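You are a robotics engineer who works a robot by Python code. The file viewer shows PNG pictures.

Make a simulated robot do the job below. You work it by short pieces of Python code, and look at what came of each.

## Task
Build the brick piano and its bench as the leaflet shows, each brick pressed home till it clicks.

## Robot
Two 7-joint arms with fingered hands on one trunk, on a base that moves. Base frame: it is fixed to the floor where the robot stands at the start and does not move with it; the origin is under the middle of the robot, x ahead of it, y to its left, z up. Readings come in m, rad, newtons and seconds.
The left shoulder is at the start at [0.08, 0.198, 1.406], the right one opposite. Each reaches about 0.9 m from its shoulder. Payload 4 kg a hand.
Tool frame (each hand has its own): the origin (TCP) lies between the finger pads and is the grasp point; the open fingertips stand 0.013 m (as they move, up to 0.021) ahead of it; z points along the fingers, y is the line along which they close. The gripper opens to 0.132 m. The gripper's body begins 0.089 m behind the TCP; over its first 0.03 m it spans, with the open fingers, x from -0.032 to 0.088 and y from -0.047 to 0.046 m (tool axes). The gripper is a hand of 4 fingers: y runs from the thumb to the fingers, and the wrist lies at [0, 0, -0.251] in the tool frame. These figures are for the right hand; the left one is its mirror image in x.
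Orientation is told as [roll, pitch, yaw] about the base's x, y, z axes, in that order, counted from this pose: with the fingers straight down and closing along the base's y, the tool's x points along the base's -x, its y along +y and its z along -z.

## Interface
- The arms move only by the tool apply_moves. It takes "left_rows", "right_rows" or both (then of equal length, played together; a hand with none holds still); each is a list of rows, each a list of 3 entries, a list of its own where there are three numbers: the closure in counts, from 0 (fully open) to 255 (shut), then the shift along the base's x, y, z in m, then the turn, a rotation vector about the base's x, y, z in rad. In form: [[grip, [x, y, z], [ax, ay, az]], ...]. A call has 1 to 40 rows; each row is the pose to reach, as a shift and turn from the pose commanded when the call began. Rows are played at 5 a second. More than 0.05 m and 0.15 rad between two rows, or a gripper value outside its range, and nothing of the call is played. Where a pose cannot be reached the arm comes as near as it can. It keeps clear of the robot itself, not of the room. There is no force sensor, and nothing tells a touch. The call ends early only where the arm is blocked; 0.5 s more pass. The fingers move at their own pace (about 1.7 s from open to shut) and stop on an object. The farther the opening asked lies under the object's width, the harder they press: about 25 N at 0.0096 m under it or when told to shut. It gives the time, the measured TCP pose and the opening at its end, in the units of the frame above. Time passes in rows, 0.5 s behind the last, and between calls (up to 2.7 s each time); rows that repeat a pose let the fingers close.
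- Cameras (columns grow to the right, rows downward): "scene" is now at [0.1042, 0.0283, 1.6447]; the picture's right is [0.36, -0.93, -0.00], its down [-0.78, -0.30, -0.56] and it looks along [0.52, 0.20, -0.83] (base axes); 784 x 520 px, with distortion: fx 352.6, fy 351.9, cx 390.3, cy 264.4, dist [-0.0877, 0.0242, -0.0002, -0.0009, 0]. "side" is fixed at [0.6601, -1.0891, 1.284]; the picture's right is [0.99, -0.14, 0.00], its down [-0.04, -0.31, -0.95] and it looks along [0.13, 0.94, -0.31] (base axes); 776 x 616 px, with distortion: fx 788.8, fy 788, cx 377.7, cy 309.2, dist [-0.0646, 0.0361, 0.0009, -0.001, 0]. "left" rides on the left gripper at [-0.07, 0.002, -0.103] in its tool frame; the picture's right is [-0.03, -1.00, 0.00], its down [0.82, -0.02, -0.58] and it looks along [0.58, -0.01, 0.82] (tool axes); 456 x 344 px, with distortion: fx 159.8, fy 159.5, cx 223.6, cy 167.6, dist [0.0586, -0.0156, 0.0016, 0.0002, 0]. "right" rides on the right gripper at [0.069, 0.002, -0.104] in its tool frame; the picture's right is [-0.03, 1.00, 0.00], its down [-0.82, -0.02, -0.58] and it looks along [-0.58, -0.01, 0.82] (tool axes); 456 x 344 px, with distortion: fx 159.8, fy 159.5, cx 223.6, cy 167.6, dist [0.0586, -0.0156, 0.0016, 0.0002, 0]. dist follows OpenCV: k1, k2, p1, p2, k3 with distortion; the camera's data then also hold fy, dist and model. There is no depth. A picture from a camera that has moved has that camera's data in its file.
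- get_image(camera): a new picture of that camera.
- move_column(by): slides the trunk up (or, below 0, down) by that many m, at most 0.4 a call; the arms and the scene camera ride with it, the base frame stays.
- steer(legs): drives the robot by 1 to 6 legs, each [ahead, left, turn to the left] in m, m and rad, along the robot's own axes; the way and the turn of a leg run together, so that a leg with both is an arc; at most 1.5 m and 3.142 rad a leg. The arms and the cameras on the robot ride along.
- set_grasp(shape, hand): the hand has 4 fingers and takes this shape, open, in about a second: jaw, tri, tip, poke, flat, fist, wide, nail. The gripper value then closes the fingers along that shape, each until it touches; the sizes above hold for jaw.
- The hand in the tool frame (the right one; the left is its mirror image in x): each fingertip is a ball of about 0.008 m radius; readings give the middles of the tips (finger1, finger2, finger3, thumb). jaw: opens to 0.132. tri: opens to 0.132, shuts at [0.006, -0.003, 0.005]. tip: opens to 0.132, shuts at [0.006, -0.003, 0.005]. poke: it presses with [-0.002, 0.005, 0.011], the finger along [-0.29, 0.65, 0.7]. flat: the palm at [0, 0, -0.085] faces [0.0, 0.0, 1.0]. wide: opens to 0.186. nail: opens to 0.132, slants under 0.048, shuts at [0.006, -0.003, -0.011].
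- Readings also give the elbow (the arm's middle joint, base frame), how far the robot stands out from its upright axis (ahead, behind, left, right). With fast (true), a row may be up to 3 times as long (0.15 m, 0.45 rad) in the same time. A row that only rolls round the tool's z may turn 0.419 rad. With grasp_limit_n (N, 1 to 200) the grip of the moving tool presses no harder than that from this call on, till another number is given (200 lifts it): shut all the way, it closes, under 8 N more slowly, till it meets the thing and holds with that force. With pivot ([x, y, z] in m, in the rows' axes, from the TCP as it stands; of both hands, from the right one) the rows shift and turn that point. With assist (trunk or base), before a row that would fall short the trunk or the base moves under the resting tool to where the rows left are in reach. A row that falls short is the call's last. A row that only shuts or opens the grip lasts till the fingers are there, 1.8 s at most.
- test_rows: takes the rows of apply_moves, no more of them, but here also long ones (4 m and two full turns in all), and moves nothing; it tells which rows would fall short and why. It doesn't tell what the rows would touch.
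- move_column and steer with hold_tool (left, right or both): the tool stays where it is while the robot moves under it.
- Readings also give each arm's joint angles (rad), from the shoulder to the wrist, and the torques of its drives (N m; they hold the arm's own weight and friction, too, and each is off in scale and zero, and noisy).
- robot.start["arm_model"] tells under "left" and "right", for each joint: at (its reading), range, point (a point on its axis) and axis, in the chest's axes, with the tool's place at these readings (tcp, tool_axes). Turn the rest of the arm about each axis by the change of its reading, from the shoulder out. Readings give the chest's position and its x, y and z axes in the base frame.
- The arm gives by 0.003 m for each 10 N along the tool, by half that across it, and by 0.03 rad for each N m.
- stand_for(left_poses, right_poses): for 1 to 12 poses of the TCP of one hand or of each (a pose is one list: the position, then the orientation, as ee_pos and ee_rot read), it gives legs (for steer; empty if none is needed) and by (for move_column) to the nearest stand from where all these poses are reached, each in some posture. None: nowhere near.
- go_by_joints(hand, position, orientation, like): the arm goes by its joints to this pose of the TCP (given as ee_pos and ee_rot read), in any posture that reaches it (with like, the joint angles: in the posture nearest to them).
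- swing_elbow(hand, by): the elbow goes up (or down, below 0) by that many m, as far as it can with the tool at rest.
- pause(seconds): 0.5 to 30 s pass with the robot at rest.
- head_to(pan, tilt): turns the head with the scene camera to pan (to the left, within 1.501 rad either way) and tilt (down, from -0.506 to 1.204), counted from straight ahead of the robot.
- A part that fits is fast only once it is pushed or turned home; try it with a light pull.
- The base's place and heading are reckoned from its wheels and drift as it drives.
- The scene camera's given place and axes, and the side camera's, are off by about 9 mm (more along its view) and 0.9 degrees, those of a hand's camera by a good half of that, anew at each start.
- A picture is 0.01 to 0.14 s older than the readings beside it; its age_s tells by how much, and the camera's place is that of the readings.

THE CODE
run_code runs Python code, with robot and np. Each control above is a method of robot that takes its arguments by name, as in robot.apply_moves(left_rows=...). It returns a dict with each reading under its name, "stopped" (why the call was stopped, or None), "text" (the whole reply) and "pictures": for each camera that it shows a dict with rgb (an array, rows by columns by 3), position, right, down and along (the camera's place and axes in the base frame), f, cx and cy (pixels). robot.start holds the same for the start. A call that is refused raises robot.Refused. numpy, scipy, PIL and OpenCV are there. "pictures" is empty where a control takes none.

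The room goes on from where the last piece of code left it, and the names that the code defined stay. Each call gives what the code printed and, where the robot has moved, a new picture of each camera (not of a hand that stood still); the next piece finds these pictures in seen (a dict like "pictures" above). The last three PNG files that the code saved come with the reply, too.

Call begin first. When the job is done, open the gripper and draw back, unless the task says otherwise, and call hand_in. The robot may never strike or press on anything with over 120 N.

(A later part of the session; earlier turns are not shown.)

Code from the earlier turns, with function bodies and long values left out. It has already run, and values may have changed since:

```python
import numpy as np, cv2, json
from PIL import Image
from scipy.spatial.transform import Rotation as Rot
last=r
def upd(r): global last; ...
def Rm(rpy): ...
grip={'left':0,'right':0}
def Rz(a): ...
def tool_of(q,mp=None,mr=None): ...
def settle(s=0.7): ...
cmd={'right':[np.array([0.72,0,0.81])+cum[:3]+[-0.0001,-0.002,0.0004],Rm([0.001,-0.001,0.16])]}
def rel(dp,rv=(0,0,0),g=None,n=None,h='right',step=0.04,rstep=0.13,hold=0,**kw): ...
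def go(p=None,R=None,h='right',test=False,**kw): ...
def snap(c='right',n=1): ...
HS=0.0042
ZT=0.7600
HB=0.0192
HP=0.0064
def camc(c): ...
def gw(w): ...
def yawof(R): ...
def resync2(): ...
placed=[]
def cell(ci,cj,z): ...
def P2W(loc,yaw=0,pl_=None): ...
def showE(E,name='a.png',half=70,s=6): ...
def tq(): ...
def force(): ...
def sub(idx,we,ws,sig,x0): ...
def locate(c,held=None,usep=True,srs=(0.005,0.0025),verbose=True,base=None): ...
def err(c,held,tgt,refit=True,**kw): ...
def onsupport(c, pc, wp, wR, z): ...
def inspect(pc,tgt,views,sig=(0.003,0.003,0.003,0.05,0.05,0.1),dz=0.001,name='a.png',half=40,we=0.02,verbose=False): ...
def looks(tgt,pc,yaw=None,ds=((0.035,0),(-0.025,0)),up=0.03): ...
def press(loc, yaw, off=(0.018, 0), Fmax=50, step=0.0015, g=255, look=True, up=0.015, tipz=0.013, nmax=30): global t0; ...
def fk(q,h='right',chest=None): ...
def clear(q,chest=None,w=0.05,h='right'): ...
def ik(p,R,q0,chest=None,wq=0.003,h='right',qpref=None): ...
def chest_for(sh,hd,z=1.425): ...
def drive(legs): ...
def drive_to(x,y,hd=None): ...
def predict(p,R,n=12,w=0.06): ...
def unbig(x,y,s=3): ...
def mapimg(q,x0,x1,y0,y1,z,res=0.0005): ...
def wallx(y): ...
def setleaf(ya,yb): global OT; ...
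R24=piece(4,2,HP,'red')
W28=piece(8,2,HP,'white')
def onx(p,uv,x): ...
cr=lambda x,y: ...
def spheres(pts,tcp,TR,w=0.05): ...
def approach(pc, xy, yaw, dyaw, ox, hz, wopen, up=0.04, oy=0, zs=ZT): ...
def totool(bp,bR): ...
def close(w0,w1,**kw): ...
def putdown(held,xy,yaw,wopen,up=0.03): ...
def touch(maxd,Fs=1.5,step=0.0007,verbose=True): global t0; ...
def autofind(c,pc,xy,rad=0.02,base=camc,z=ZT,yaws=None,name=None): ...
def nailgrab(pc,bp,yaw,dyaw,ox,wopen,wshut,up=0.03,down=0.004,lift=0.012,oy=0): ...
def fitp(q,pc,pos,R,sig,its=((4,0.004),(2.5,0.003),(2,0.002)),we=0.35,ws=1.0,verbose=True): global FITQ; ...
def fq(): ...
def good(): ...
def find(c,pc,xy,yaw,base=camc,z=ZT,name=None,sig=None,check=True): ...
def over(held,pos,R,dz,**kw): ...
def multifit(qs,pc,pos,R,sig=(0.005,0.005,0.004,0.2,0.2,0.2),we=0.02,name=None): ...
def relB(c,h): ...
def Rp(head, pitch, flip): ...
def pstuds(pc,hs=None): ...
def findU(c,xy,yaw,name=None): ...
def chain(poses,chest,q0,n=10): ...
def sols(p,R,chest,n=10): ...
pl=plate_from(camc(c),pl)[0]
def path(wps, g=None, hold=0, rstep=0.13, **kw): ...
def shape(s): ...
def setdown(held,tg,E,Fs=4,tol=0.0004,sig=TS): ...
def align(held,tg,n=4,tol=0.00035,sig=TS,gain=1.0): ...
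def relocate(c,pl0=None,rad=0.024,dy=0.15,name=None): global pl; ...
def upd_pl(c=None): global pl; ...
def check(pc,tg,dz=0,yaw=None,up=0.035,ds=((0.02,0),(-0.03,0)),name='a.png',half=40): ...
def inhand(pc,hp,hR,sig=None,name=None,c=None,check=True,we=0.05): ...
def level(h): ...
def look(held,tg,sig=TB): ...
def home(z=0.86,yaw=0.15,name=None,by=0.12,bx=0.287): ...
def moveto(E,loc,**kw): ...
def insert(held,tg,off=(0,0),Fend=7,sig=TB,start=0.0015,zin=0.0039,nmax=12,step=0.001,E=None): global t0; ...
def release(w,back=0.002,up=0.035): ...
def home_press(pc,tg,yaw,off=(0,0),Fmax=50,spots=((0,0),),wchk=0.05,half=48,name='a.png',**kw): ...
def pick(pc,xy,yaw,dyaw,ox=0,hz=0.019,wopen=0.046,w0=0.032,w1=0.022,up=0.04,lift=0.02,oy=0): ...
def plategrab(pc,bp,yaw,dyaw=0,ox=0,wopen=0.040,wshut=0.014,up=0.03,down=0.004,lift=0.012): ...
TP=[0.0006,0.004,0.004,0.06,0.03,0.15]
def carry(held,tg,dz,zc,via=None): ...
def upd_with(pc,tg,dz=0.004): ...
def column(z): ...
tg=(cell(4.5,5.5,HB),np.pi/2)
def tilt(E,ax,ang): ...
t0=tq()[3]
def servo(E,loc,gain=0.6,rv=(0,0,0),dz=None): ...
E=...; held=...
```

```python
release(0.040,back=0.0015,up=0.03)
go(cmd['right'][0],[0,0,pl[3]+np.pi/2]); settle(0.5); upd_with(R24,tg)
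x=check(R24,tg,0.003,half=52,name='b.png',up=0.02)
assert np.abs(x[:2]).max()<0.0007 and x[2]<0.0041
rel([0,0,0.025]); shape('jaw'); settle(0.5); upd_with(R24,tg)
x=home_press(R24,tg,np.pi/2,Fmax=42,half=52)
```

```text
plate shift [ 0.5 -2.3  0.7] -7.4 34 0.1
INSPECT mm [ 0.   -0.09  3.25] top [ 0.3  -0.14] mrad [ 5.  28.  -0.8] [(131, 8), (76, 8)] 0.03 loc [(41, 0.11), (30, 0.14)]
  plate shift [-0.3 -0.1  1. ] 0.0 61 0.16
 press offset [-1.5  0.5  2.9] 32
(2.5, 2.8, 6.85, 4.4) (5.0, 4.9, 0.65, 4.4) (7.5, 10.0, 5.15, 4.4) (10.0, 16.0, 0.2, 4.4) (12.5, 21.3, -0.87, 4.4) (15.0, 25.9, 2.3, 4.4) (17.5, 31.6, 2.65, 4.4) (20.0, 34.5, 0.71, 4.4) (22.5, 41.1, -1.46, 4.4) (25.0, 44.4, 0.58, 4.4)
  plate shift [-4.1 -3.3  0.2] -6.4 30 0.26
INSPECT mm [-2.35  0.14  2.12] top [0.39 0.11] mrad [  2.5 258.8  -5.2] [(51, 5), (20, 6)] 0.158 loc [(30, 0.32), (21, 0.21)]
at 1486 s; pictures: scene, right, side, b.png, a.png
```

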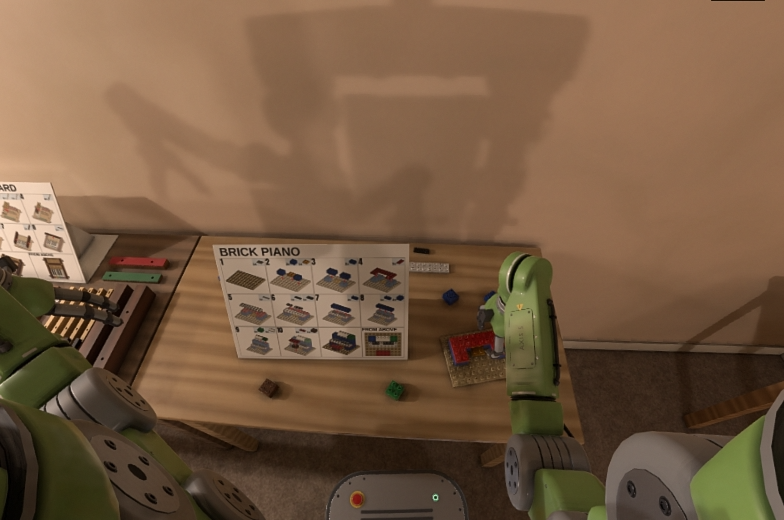

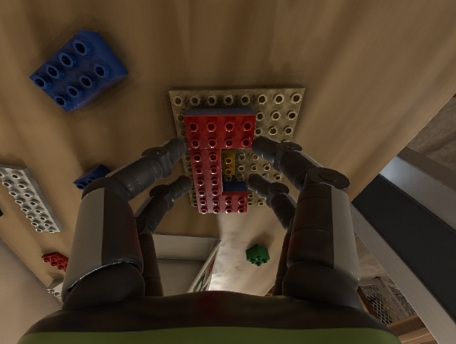

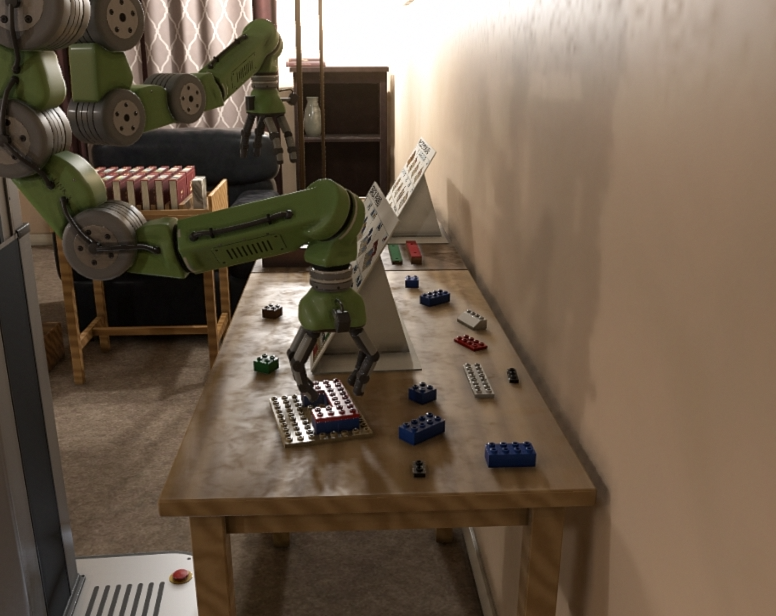

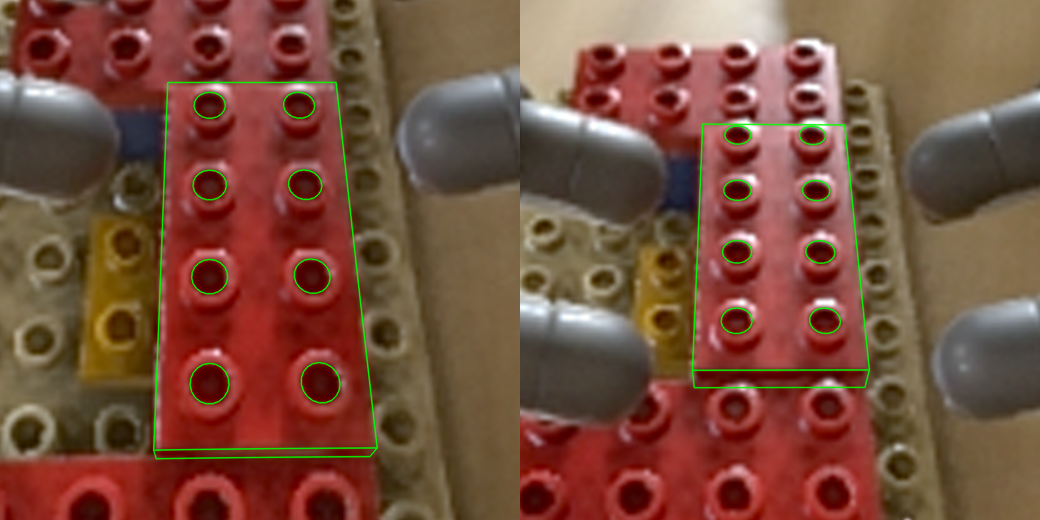

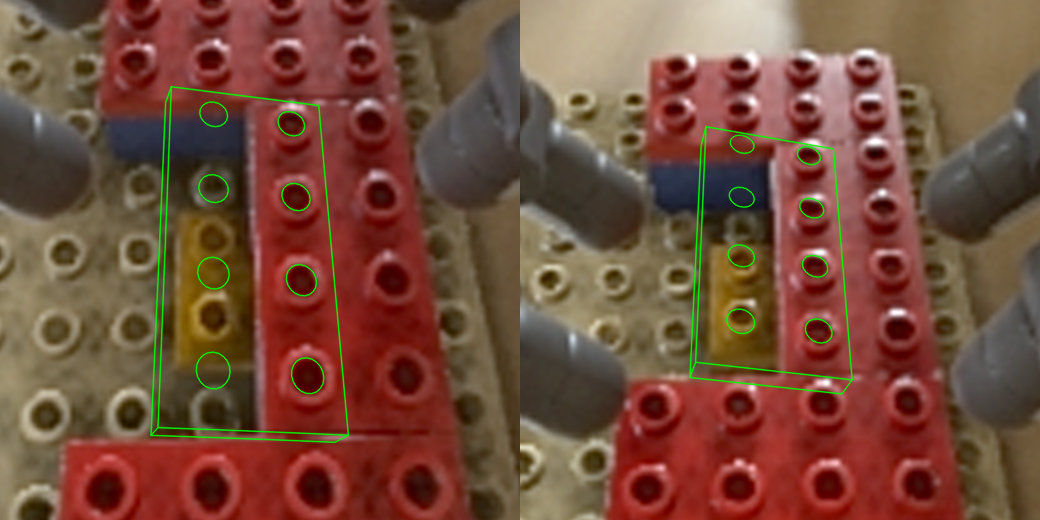

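```python
go([0.76,-0.01,0.86],[0,0,0.15],g=gw(0.08)); resync2()
relocate(snap(n=2),[0.72,-0.012,0.7708,0.15],name='b.png'); print(pl)
rel([0,0,0],g=gw(0.05))
x=check(R24,tg,0.001,yaw=pl[3]+np.pi/2,half=52)
```

```text
resync [ 0.7  0.3 -0.6] [ 6.8 -5.  -4. ]
  relocate score 0.343 [ 0.7216 -0.0132  0.7708  0.144 ]
  plate shift [ 0.6 -0.1 -0.5] -0.1 61 0.15
[ 0.7222 -0.0133  0.7708  0.1439]
INSPECT mm [ 0.03 -0.03 -0.01] top [ 0.01 -0.04] mrad [ 0.8 -1.9 -0.6] [(109, 8), (67, 8)] 0.03 loc [(49, 0.17), (37, 0.12)]
at 1496 s; pictures: scene, right, side, b.png, a.png
```

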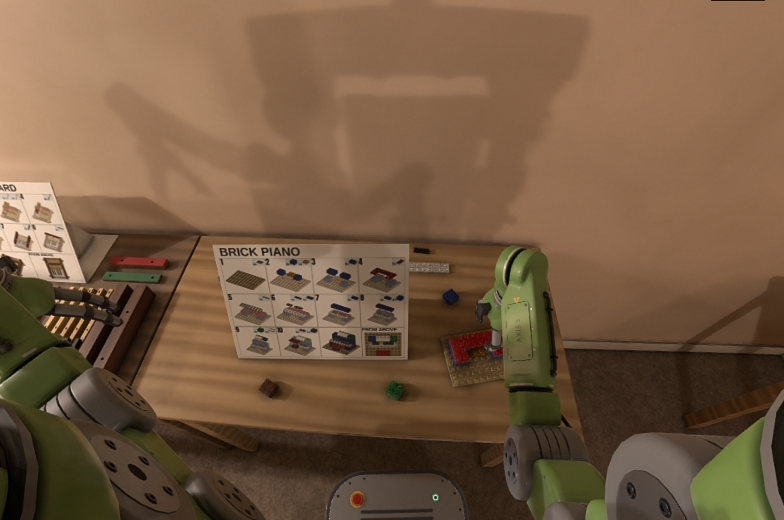

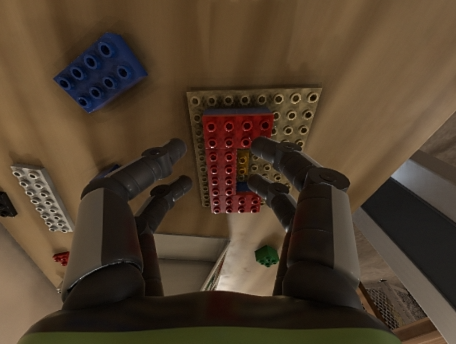

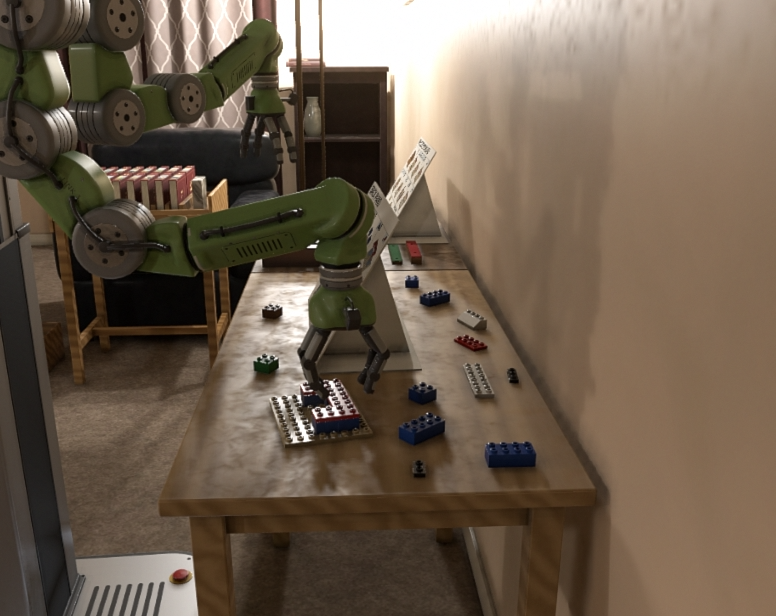

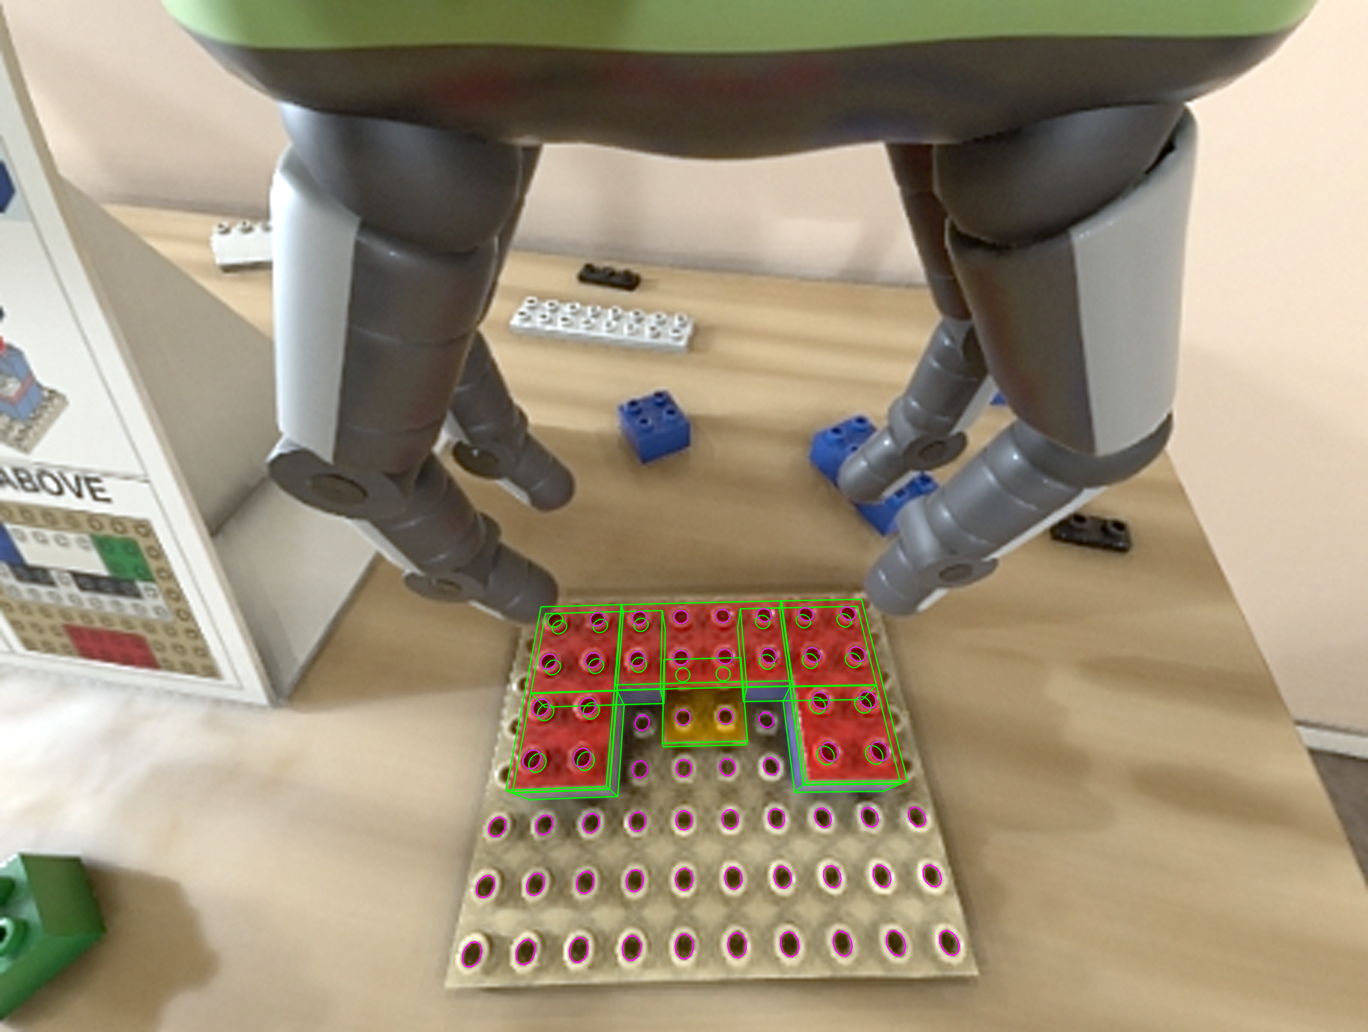

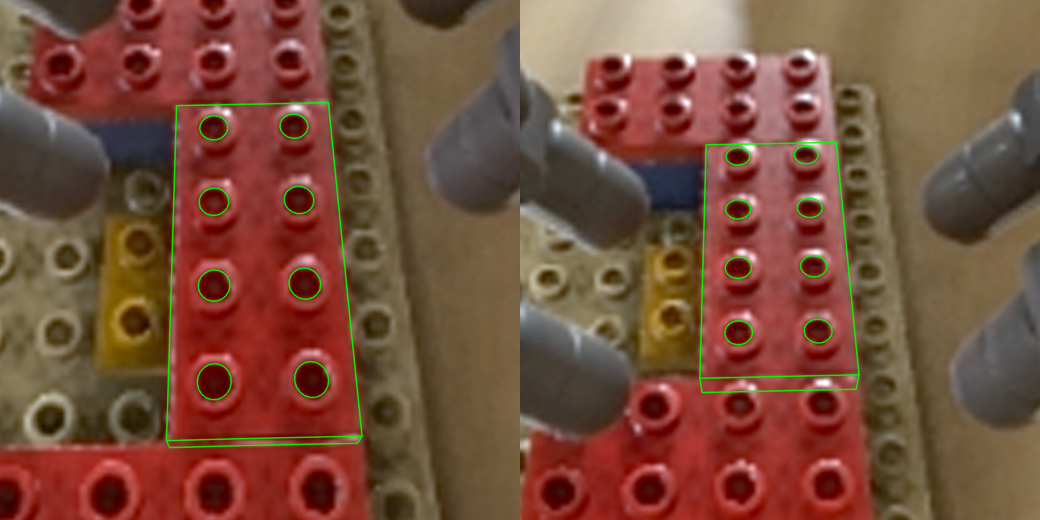

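```python
def press(loc,yaw,off=(0.018,0),Fmax=50,step=0.0025,g=255,tipz=0.013,nmax=24,start=0.004,look=True):
    global t0
    Rt=Rm([0,0,pl[3]+yaw]); w,_=P2W(loc); o=np.array([off[0],off[1],tipz]); pt=w-Rt@o; p0=cmd['right'][0]
    zc=max(p0[2],pt[2]+0.032) if (grip['right']!=g or np.linalg.norm(p0[:2]-pt[:2])>0.003) else p0[2]
    path([(np.r_[p0[:2],zc],None,0.02),(np.r_[pt[:2],zc],Rt,0.03)])
    if grip['right']!=g: rel([0,0,0],g=g,hold=1); settle(0.5)
    go(pt+[0,0,0.010],step=0.008); settle(0.6)
    q=locate(snap(n=2),verbose=False); tp,tR=tool_of(q); e=tp+tR@o-w; print(' press offset',np.round(e*1000,1),len(q['X']),round(float(q['rms']),2))
    if len(q['X'])<12 or q['rms']>0.45 or np.linalg.norm(e[:2])>0.004: raise RuntimeError('press: poor fix')
    rel([-e[0],-e[1],0.008-e[2]],hold=1); t0=tq()[3]; rel([0,0,start-0.008],n=2); settle(0.5); log=[]; dz=0
    for i in range(nmax):
        rel([0,0,-step]); dz+=step; settle(0.5); F=force()
        c=snap(); q=locate(c,verbose=False); tp,tR=tool_of(q); e=(tp+tR@o-w)*1000; log.append('(%.0fN %.1f|%.1f,%.1f)'%(F,e[2],e[0],e[1]))
        if F>Fmax or last['stopped']: break
    print(' '+' '.join(log)); return dz
dz=press(cell(4.5,5.5,HB+HP+HS),np.pi/2,off=(0,0),Fmax=40)
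rel([0,0,force()/2200-0.002],step=0.006,hold=2); settle(0.5); print('F',force())
for i in range(4):
    if force()>5.5: rel([0,0,0.001],hold=1); settle(0.5); print('F',force())
d=np.array([0.700,0.0006])-pl[:2]; rel([d[0],d[1],0],step=0.003,hold=2); print('F',force())
rel([0,0,0.04],step=0.008)
go([0.74,0.0,0.86],[0,0,0.15],g=gw(0.08)); resync2(); relocate(snap(n=2),[0.706,-0.003,0.7708,0.145]); print(pl)
```

```text
press offset [ 0.  -0.6 10.2] 28 0.11
 (-0N 1.2|0.5,0.6) (4N 0.5|0.9,0.6) (11N -0.2|1.6,0.7) (16N -0.3|1.9,0.7) (22N -0.6|2.1,0.8) (27N -0.8|2.4,0.8) (34N -1.1|2.7,0.9) (38N -1.2|2.9,0.9) (42N -1.4|3.5,1.1)
F 3.9316690161820547
F 4.543642268345533
resync [ 0.   0.2 -0.1] [-5.5  3.2  2. ]
  relocate score 0.346 [ 0.6992 -0.001   0.7708  0.147 ]
  plate shift [ 0.5  0.1 -0.6] -3.2 61 0.15
[ 0.6997 -0.0009  0.7708  0.1438]
at 1522 s; pictures: scene, right, side
```

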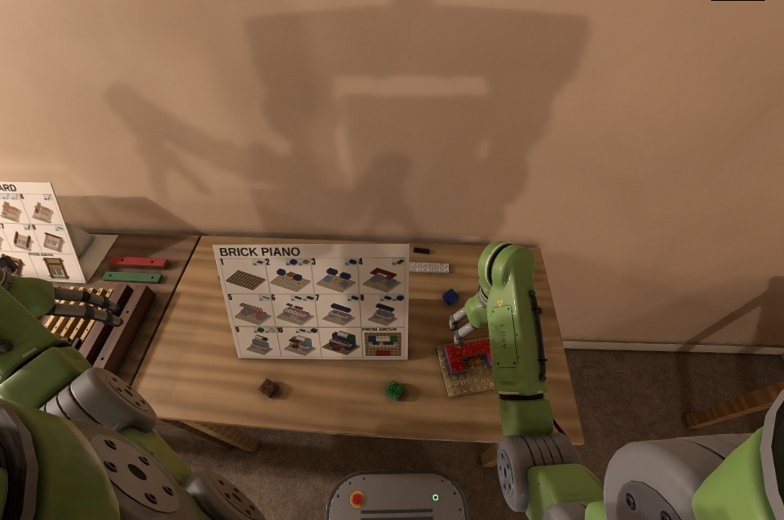

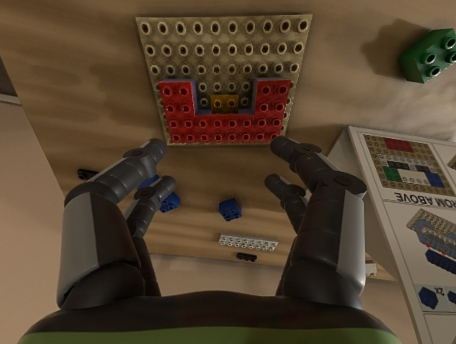

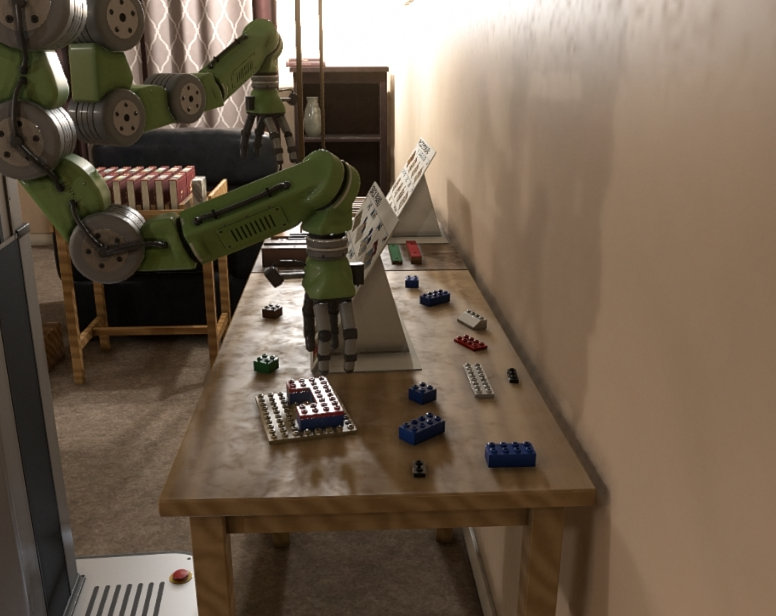

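```python
go([0.70,0.0,0.88],[0,0,0.8]); drive_to(0.29,0.115,0); drive_to(0.39,0.115,0); print(last['chest position'])
go([0.74,-0.0,0.86],[0,0,0.15]); resync2(); relocate(snap(n=2))
predict([0.97,0.03,0.85],[0,0,1.47]); go([0.90,0.0,0.86],[0,0,1.47]); go([0.99,0.06,0.85]); resync2(); c=snap(n=3)
Image.fromarray(mapimg(camc(c),0.85,1.12,-0.05,0.32,ZT+0.006,0.0004)).save('a.png')
wp_,wR_=autofind(c,W28,(0.998,0.10),0.012,yaws=np.arange(1.35,1.6,0.01),name='b.png')
```

```text
base [0.2933, 0.1146, 0.001] R [0.6964, -0.0804, 0.8801] L [0.6452, 0.6745, 1.0645]
base [0.3856, 0.1141, 0.0] R [0.7934, -0.0778, 0.8812] L [0.7431, 0.674, 1.0642]
[0.3898, 0.1154, 1.3486]
resync [-0.  -0.1  0.5] [-4.5 -3.7  1. ]
  relocate score 0.337 [0.7001 0.0003 0.7708 0.1458]
  plate shift [0.3 0.1 0.5] -1.2 61 0.16
  predict: ik err 0.0 leaflet 0.075 (end 0.109 ) wall 0.058 q [-0.22  0.42  0.3   1.    2.41  2.12 -0.41]
resync [ 1.6 -0.1 -1.6] [-2.9 11.3  2. ]
  auto score 0.45
  found [0.9943 0.0947 0.76  ] 1.4975 studs 16/16 rms 0.09
at 1535 s; pictures: scene, right, left, side, a.png, b.png
```

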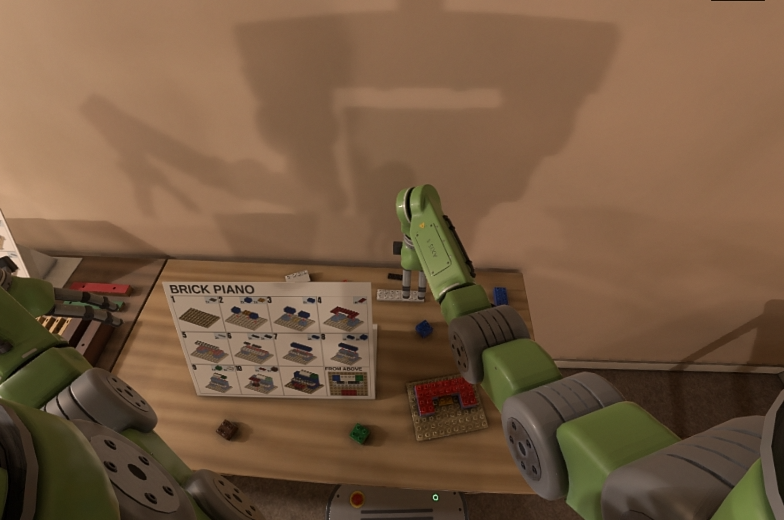

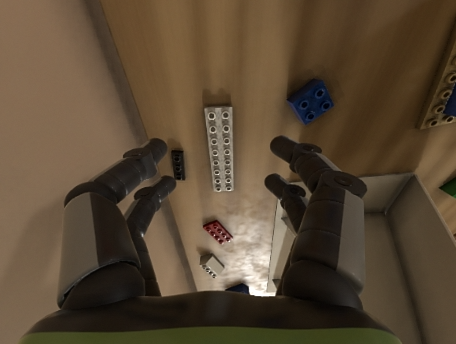

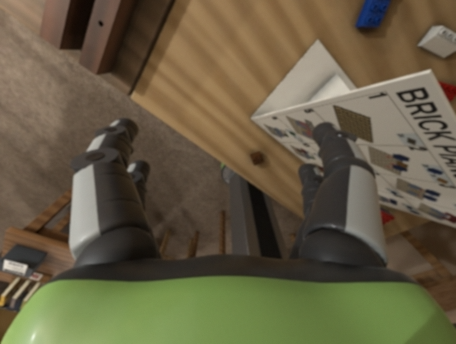

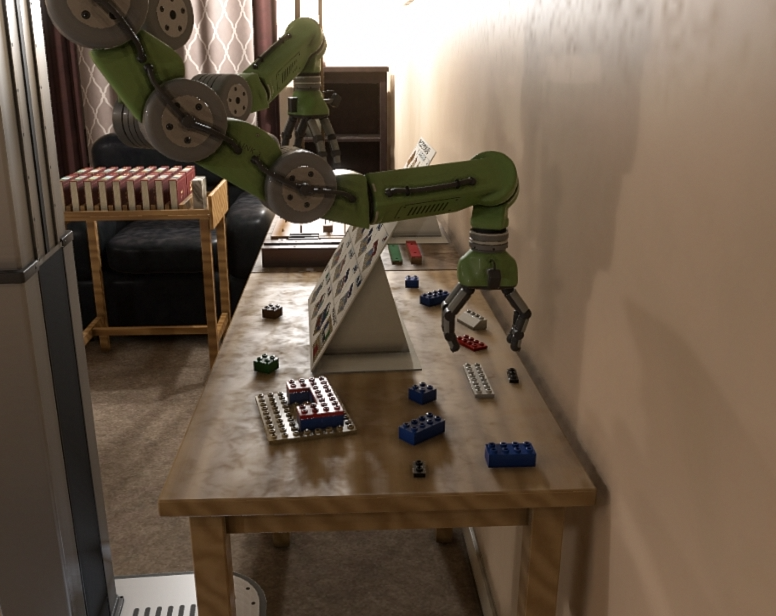

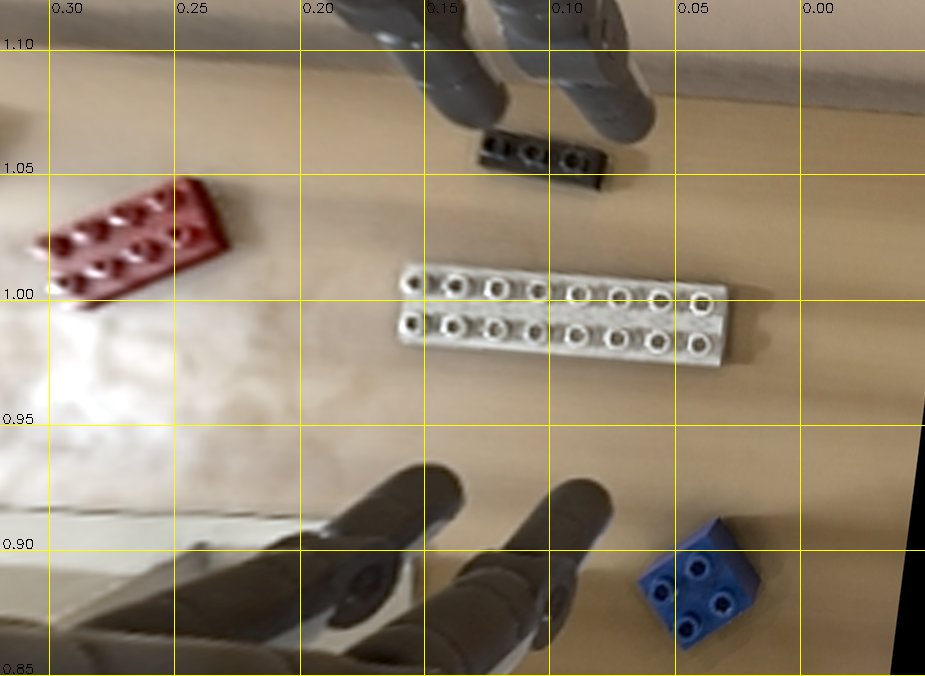

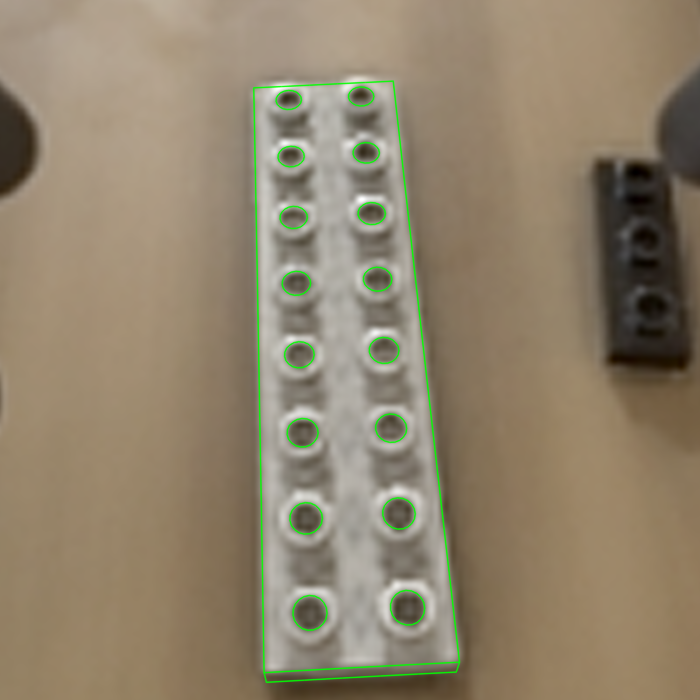

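```python
def drag(top,R,o,d,Fs=2.0,step=0.004,up=0.012,lift=0.04):
    # top: world point on the stud tops; o: tool-frame point that touches it
    pt=np.array(top)-R@np.array(o); go(pt+[0,0,up],R,step=0.02); go(pt+[0,0,0.003],step=0.006); settle(0.5)
    ok,F=touch(0.009,Fs,step=0.001)
    if not ok: raise RuntimeError('no touch')
    if np.ndim(d)==1: d=[d]
    for dd in d: rel([dd[0],dd[1],0],step=step,hold=1)
    print('  F after',round(force(),1)); rel([0,0,lift],step=0.012); settle(0.5)
rel([0,0,0],g=255,hold=1)
drag([wp_[0],wp_[1],ZT+HP+HS],Rm([0,0,1.4975]),[0,0,0.013],[-0.022,0.0],lift=0.05)
go([0.93,0.03,0.86]); shape('nail'); rel([0,0,0],g=gw(0.04),hold=1); go([0.972,0.08,0.82]); settle(0.5)
wp_,wR_=autofind(snap(n=2),W28,(0.972,0.0947),0.007,yaws=np.arange(1.35,1.6,0.01))
held=plategrab(W28,wp_,yawof(wR_))
tg=(cell(4.5,3.5,HB+HP),np.pi/2)
carry(held,tg,0.014,0.825,via=(0.95,0.02))
held,E=look(held,tg,TP); showE(E,'b.png',half=80,s=5)
```

```text
touch [-0.6, -1.5, -0.8, 2.7] z 0.7826
  F after 2.8
  auto score 0.45
  found [0.9736 0.0935 0.76  ] 1.5106 studs 16/16 rms 0.21
resync [-1.3  1.4  2. ] [ 1.8 -3.1 -6.6]
  found [0.9725 0.0954 0.76  ] 1.5095 studs 16/16 rms 0.06
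  found [0.9721 0.0968 0.76  ] 1.5052 studs 16/16 rms 0.25
  touch [-1.8, -0.9, -2.0, -1.7, 2.7] z 0.757
  down force 9.1
  inhand [ 0.18  0.64 -3.26] [-0.   0.  -3.9] w 0.0398 studs 16/16 rms 0.10 t 1563.3
  inhand [ 1.04 -0.31 -4.37] [ 14.8  -8.3 -16.1] w 0.0273 studs 16/16 rms 0.06 t 1566.4
  e [-0.64 -1.43 12.29] r [ 1. 25.  8.] hp [ 1.1 -0.3 -3.5] studs 16/16 rms 0.08 | n 18 0.16 t-c [-0.5 -1.4 -0.9]
at 1570 s; pictures: scene, right, side, a.png, b.png
```

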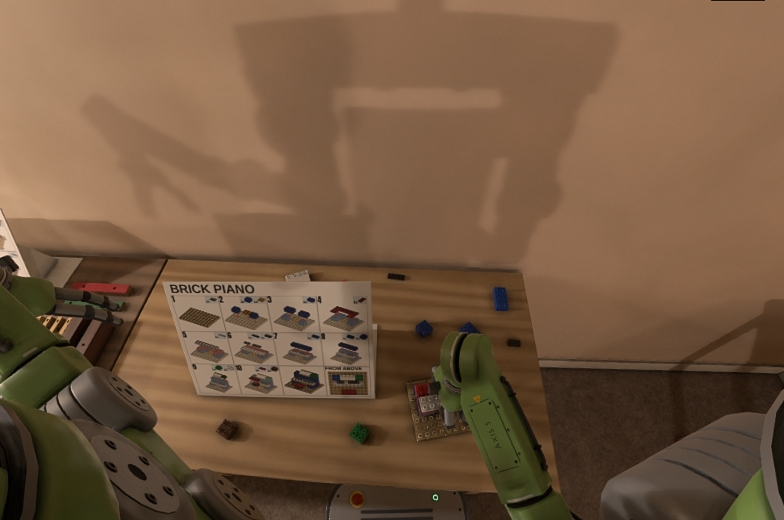

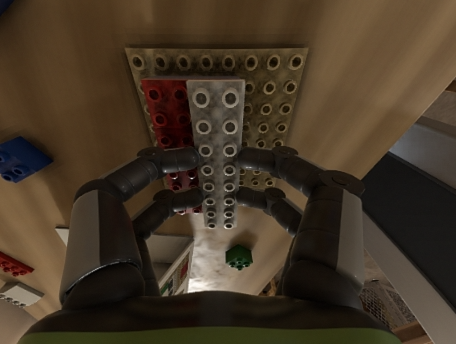

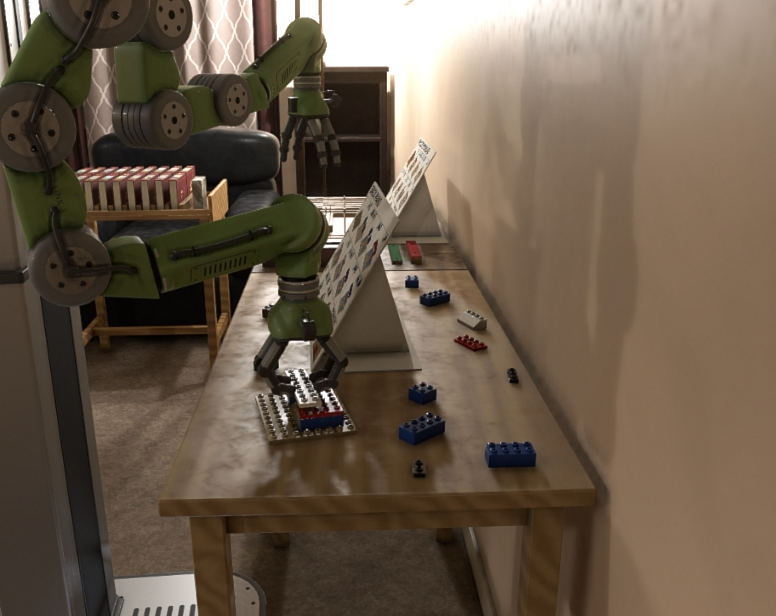

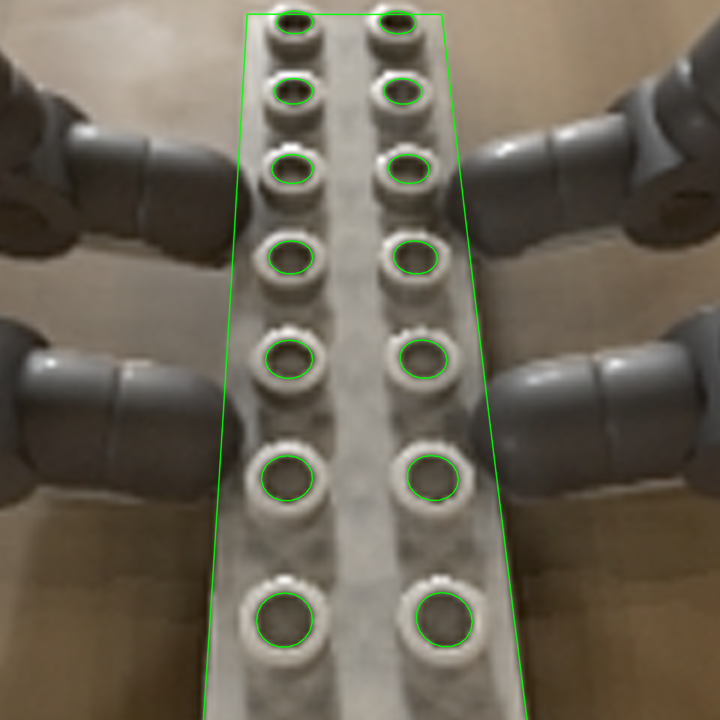

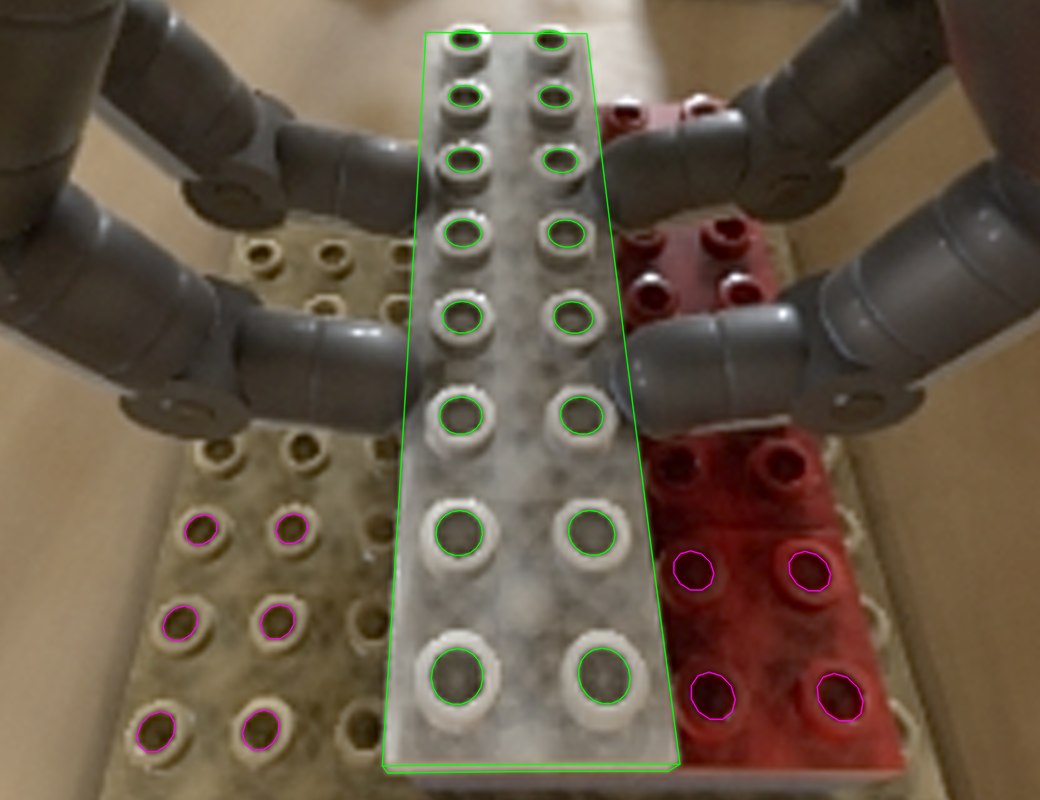

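```python
def insert2(held,tg,E,sig,aim=(0,0),Fend=5,start=0.0025,nmax=14,step=0.0009,ytol=0.008,tol=0.0004):
    global t0
    for i in range(4):
        servo(E,[aim[0],aim[1],HS+start],1.0 if i==0 else 0.6); held,E=look(held,tg,sig)
        if np.linalg.norm(E['e'][:2]-aim)<tol*1.5 and abs(E['er'][2])<ytol*1.3: break
    t0=tq()[3]; F=0
    for i in range(nmax):
        ok=np.linalg.norm(E['e'][:2]-aim)<tol and abs(E['er'][2])<ytol; inn=E['e'][2]<0.0036 and F>1.5
        servo(E,[aim[0],aim[1],0],0.0 if inn else 0.55,dz=-step if (ok or inn or F<1.8) else 0); F=force(); print('   F %4.1f'%F,end=''); held,E=look(held,tg,sig)
        if F>Fend: break
    return held,E
held,E=insert2(held,tg,E,TP,ytol=0.005); showE(E,'b.png',half=80,s=5)
```

```text
e [ 0.05 -0.29  6.74] r [ 0. 24. -1.] hp [ 1.1 -0.3 -3.5] studs 16/16 rms 0.08 | n 20 0.17 t-c [-0.4 -1.7 -0.8]
   F  0.3  e [ 0.2  -0.02  5.63] r [ 0. 24. -0.] hp [ 1.1 -0.3 -3.5] studs 16/16 rms 0.08 | n 20 0.2 t-c [-0.2 -1.6 -1. ]
   F  0.0  e [ 0.19 -0.15  4.14] r [ 0. 24. -1.] hp [ 1.1 -0.3 -3.5] studs 16/16 rms 0.08 | n 21 0.23 t-c [-0.1 -1.7 -1.6]
   F  0.3  e [ 0.16 -0.15  4.12] r [-0. 24. -1.] hp [ 1.1 -0.4 -3.5] studs 16/16 rms 0.08 | n 21 0.24 t-c [-0.  -1.8 -0.7]
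   F  3.4  e [0.02 0.26 3.38] r [-0. 22. -1.] hp [ 1.1 -0.4 -3.5] studs 16/16 rms 0.08 | n 21 0.32 t-c [-0.1 -1.4 -0.6]
   F  5.2  e [0.01 0.26 3.33] r [-0. 20. -0.] hp [ 1.1 -0.4 -3.5] studs 16/16 rms 0.08 | n 21 0.33 t-c [-0.2 -1.4  0.3]
at 1578 s; pictures: scene, right, side, b.png
```

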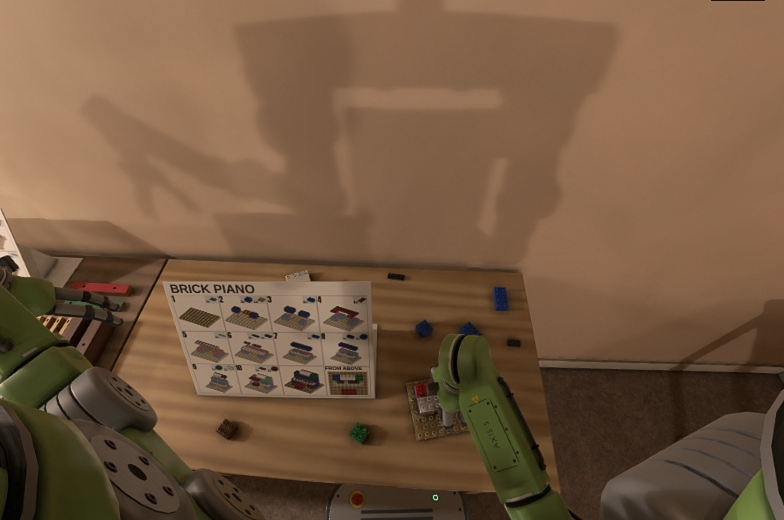

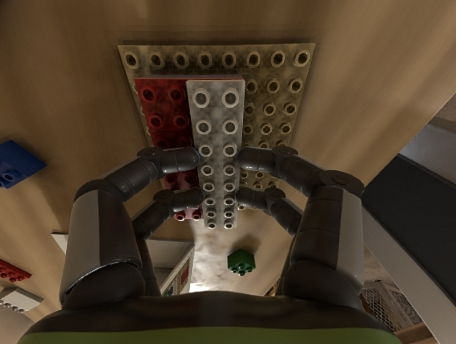

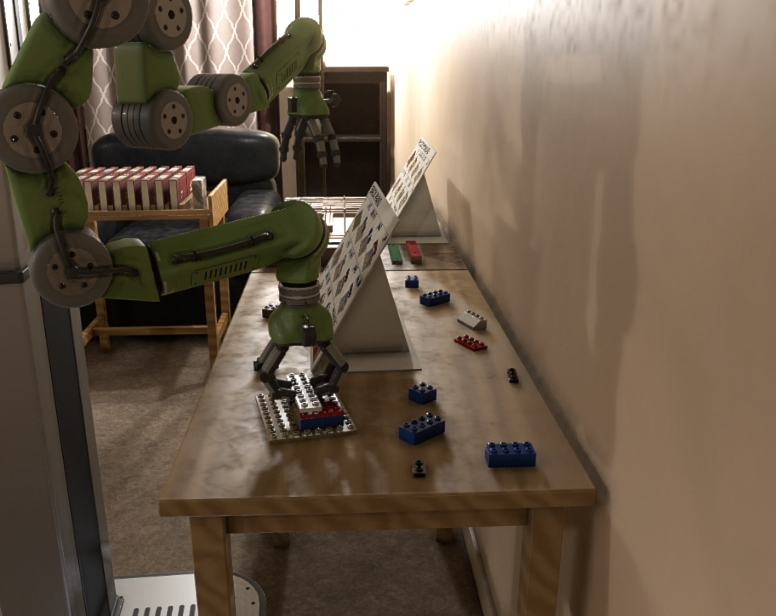

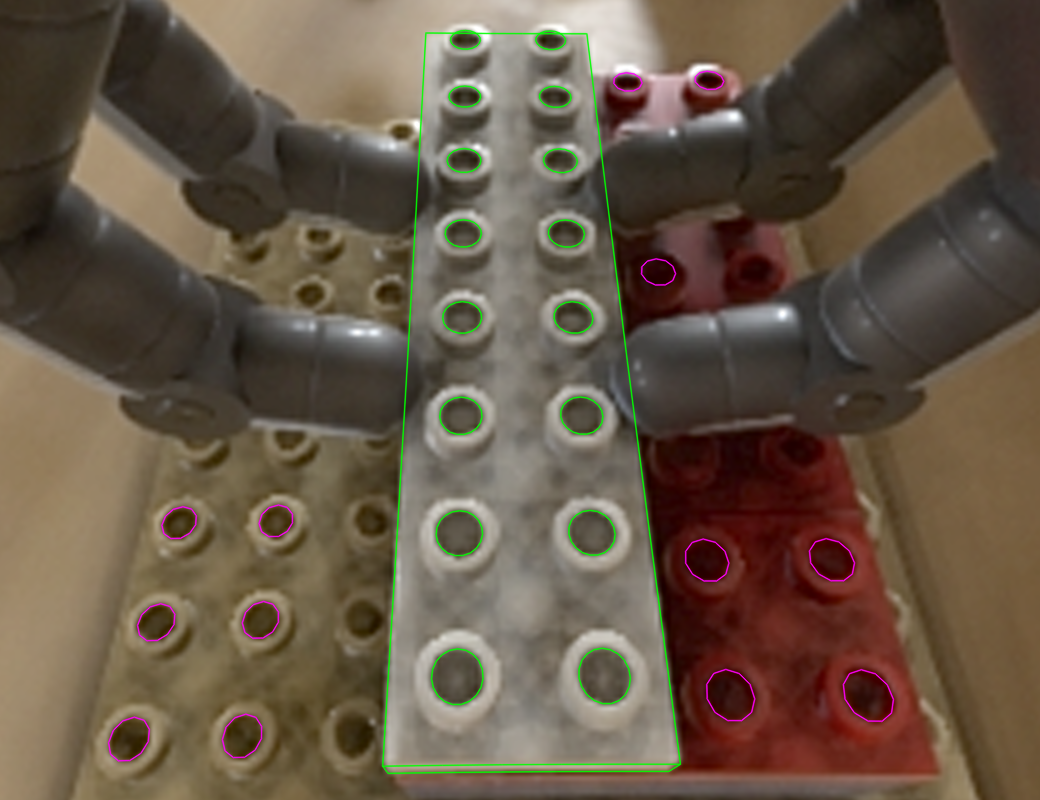

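```python
release(0.040,back=0.002); upd_with(W28,tg)
x=check(W28,tg,0.0035,half=75,name='b.png',up=0.025)
assert np.abs(x[:2]).max()<0.0007 and x[2]<0.0041
rel([0,0,0.025]); shape('jaw'); settle(0.5); upd_with(W28,tg)
placed.append((W28,)+tg)
press(cell(4.5,3.5,HB+2*HP+HS),np.pi/2,off=(0,0),Fmax=44); rel([0,0,0.036],step=0.012); settle(0.5); upd_pl()
for ci in (1.5,7.5):
    press(cell(ci,3.5,HB+2*HP+HS),np.pi/2,off=((-0.018 if ci>4 else 0.018),0),Fmax=30); rel([0,0,0.032],step=0.012); settle(0.5); upd_pl()
rel([0,0,0.012],g=gw(0.05),hold=1)
x=check(W28,tg,0.0,half=75)
```

```text
plate shift [0.7 1.2 0.8] -1.5 34 0.12
INSPECT mm [-0.08 -0.02  3.77] top [0.19 0.01] mrad [-2.4 26.   0.7] [(235, 16), (152, 16)] 0.036 loc [(37, 0.13), (27, 0.16)]
  plate shift [-0.1  0.8  0.6] -0.2 51 0.12
 press offset [ 0.5 -0.9 10. ] 29 0.23
 (9N 3.7|0.3,0.7) (15N 3.3|0.5,0.8) (21N 2.7|0.6,0.8) (25N 1.4|0.8,1.1) (27N -0.1|1.0,1.3) (33N -1.0|1.2,1.5) (39N -1.1|1.4,1.5) (48N -1.3|1.7,1.7)
  plate shift [0.5 0.8 0. ] -0.6 32 0.12
 press offset [ 1.9  0.3 10. ] 38 0.12
 (1N 0.7|-0.4,0.2) (5N -0.7|-0.2,0.2) (11N -0.8|0.0,0.3) (17N -1.1|0.3,0.4) (25N -1.2|0.4,0.4) (31N -1.5|0.7,0.5)
  plate shift [-0.5 -0.5  0.5] 0.0 38 0.09
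 press offset [-0.5 -0.4  8.8] 20 0.13
 (-1N 1.0|0.0,0.3) (-0N -0.8|0.1,1.1) (6N -1.0|0.3,1.1) (14N -1.3|0.7,1.0) (20N -1.4|0.7,1.0) (26N -1.7|0.9,1.1) (32N -2.0|1.1,1.2)
  plate shift [ 0.6 -0.   0.7] -1.5 19 0.1
INSPECT mm [-0.06  0.06  0.16] top [-0.08  0.07] mrad [-0.9 -1.7  0.5] [(222, 16), (149, 16)] 0.03 loc [(41, 0.13), (35, 0.14)]
at 1636 s; pictures: scene, right, side, b.png, a.png
```

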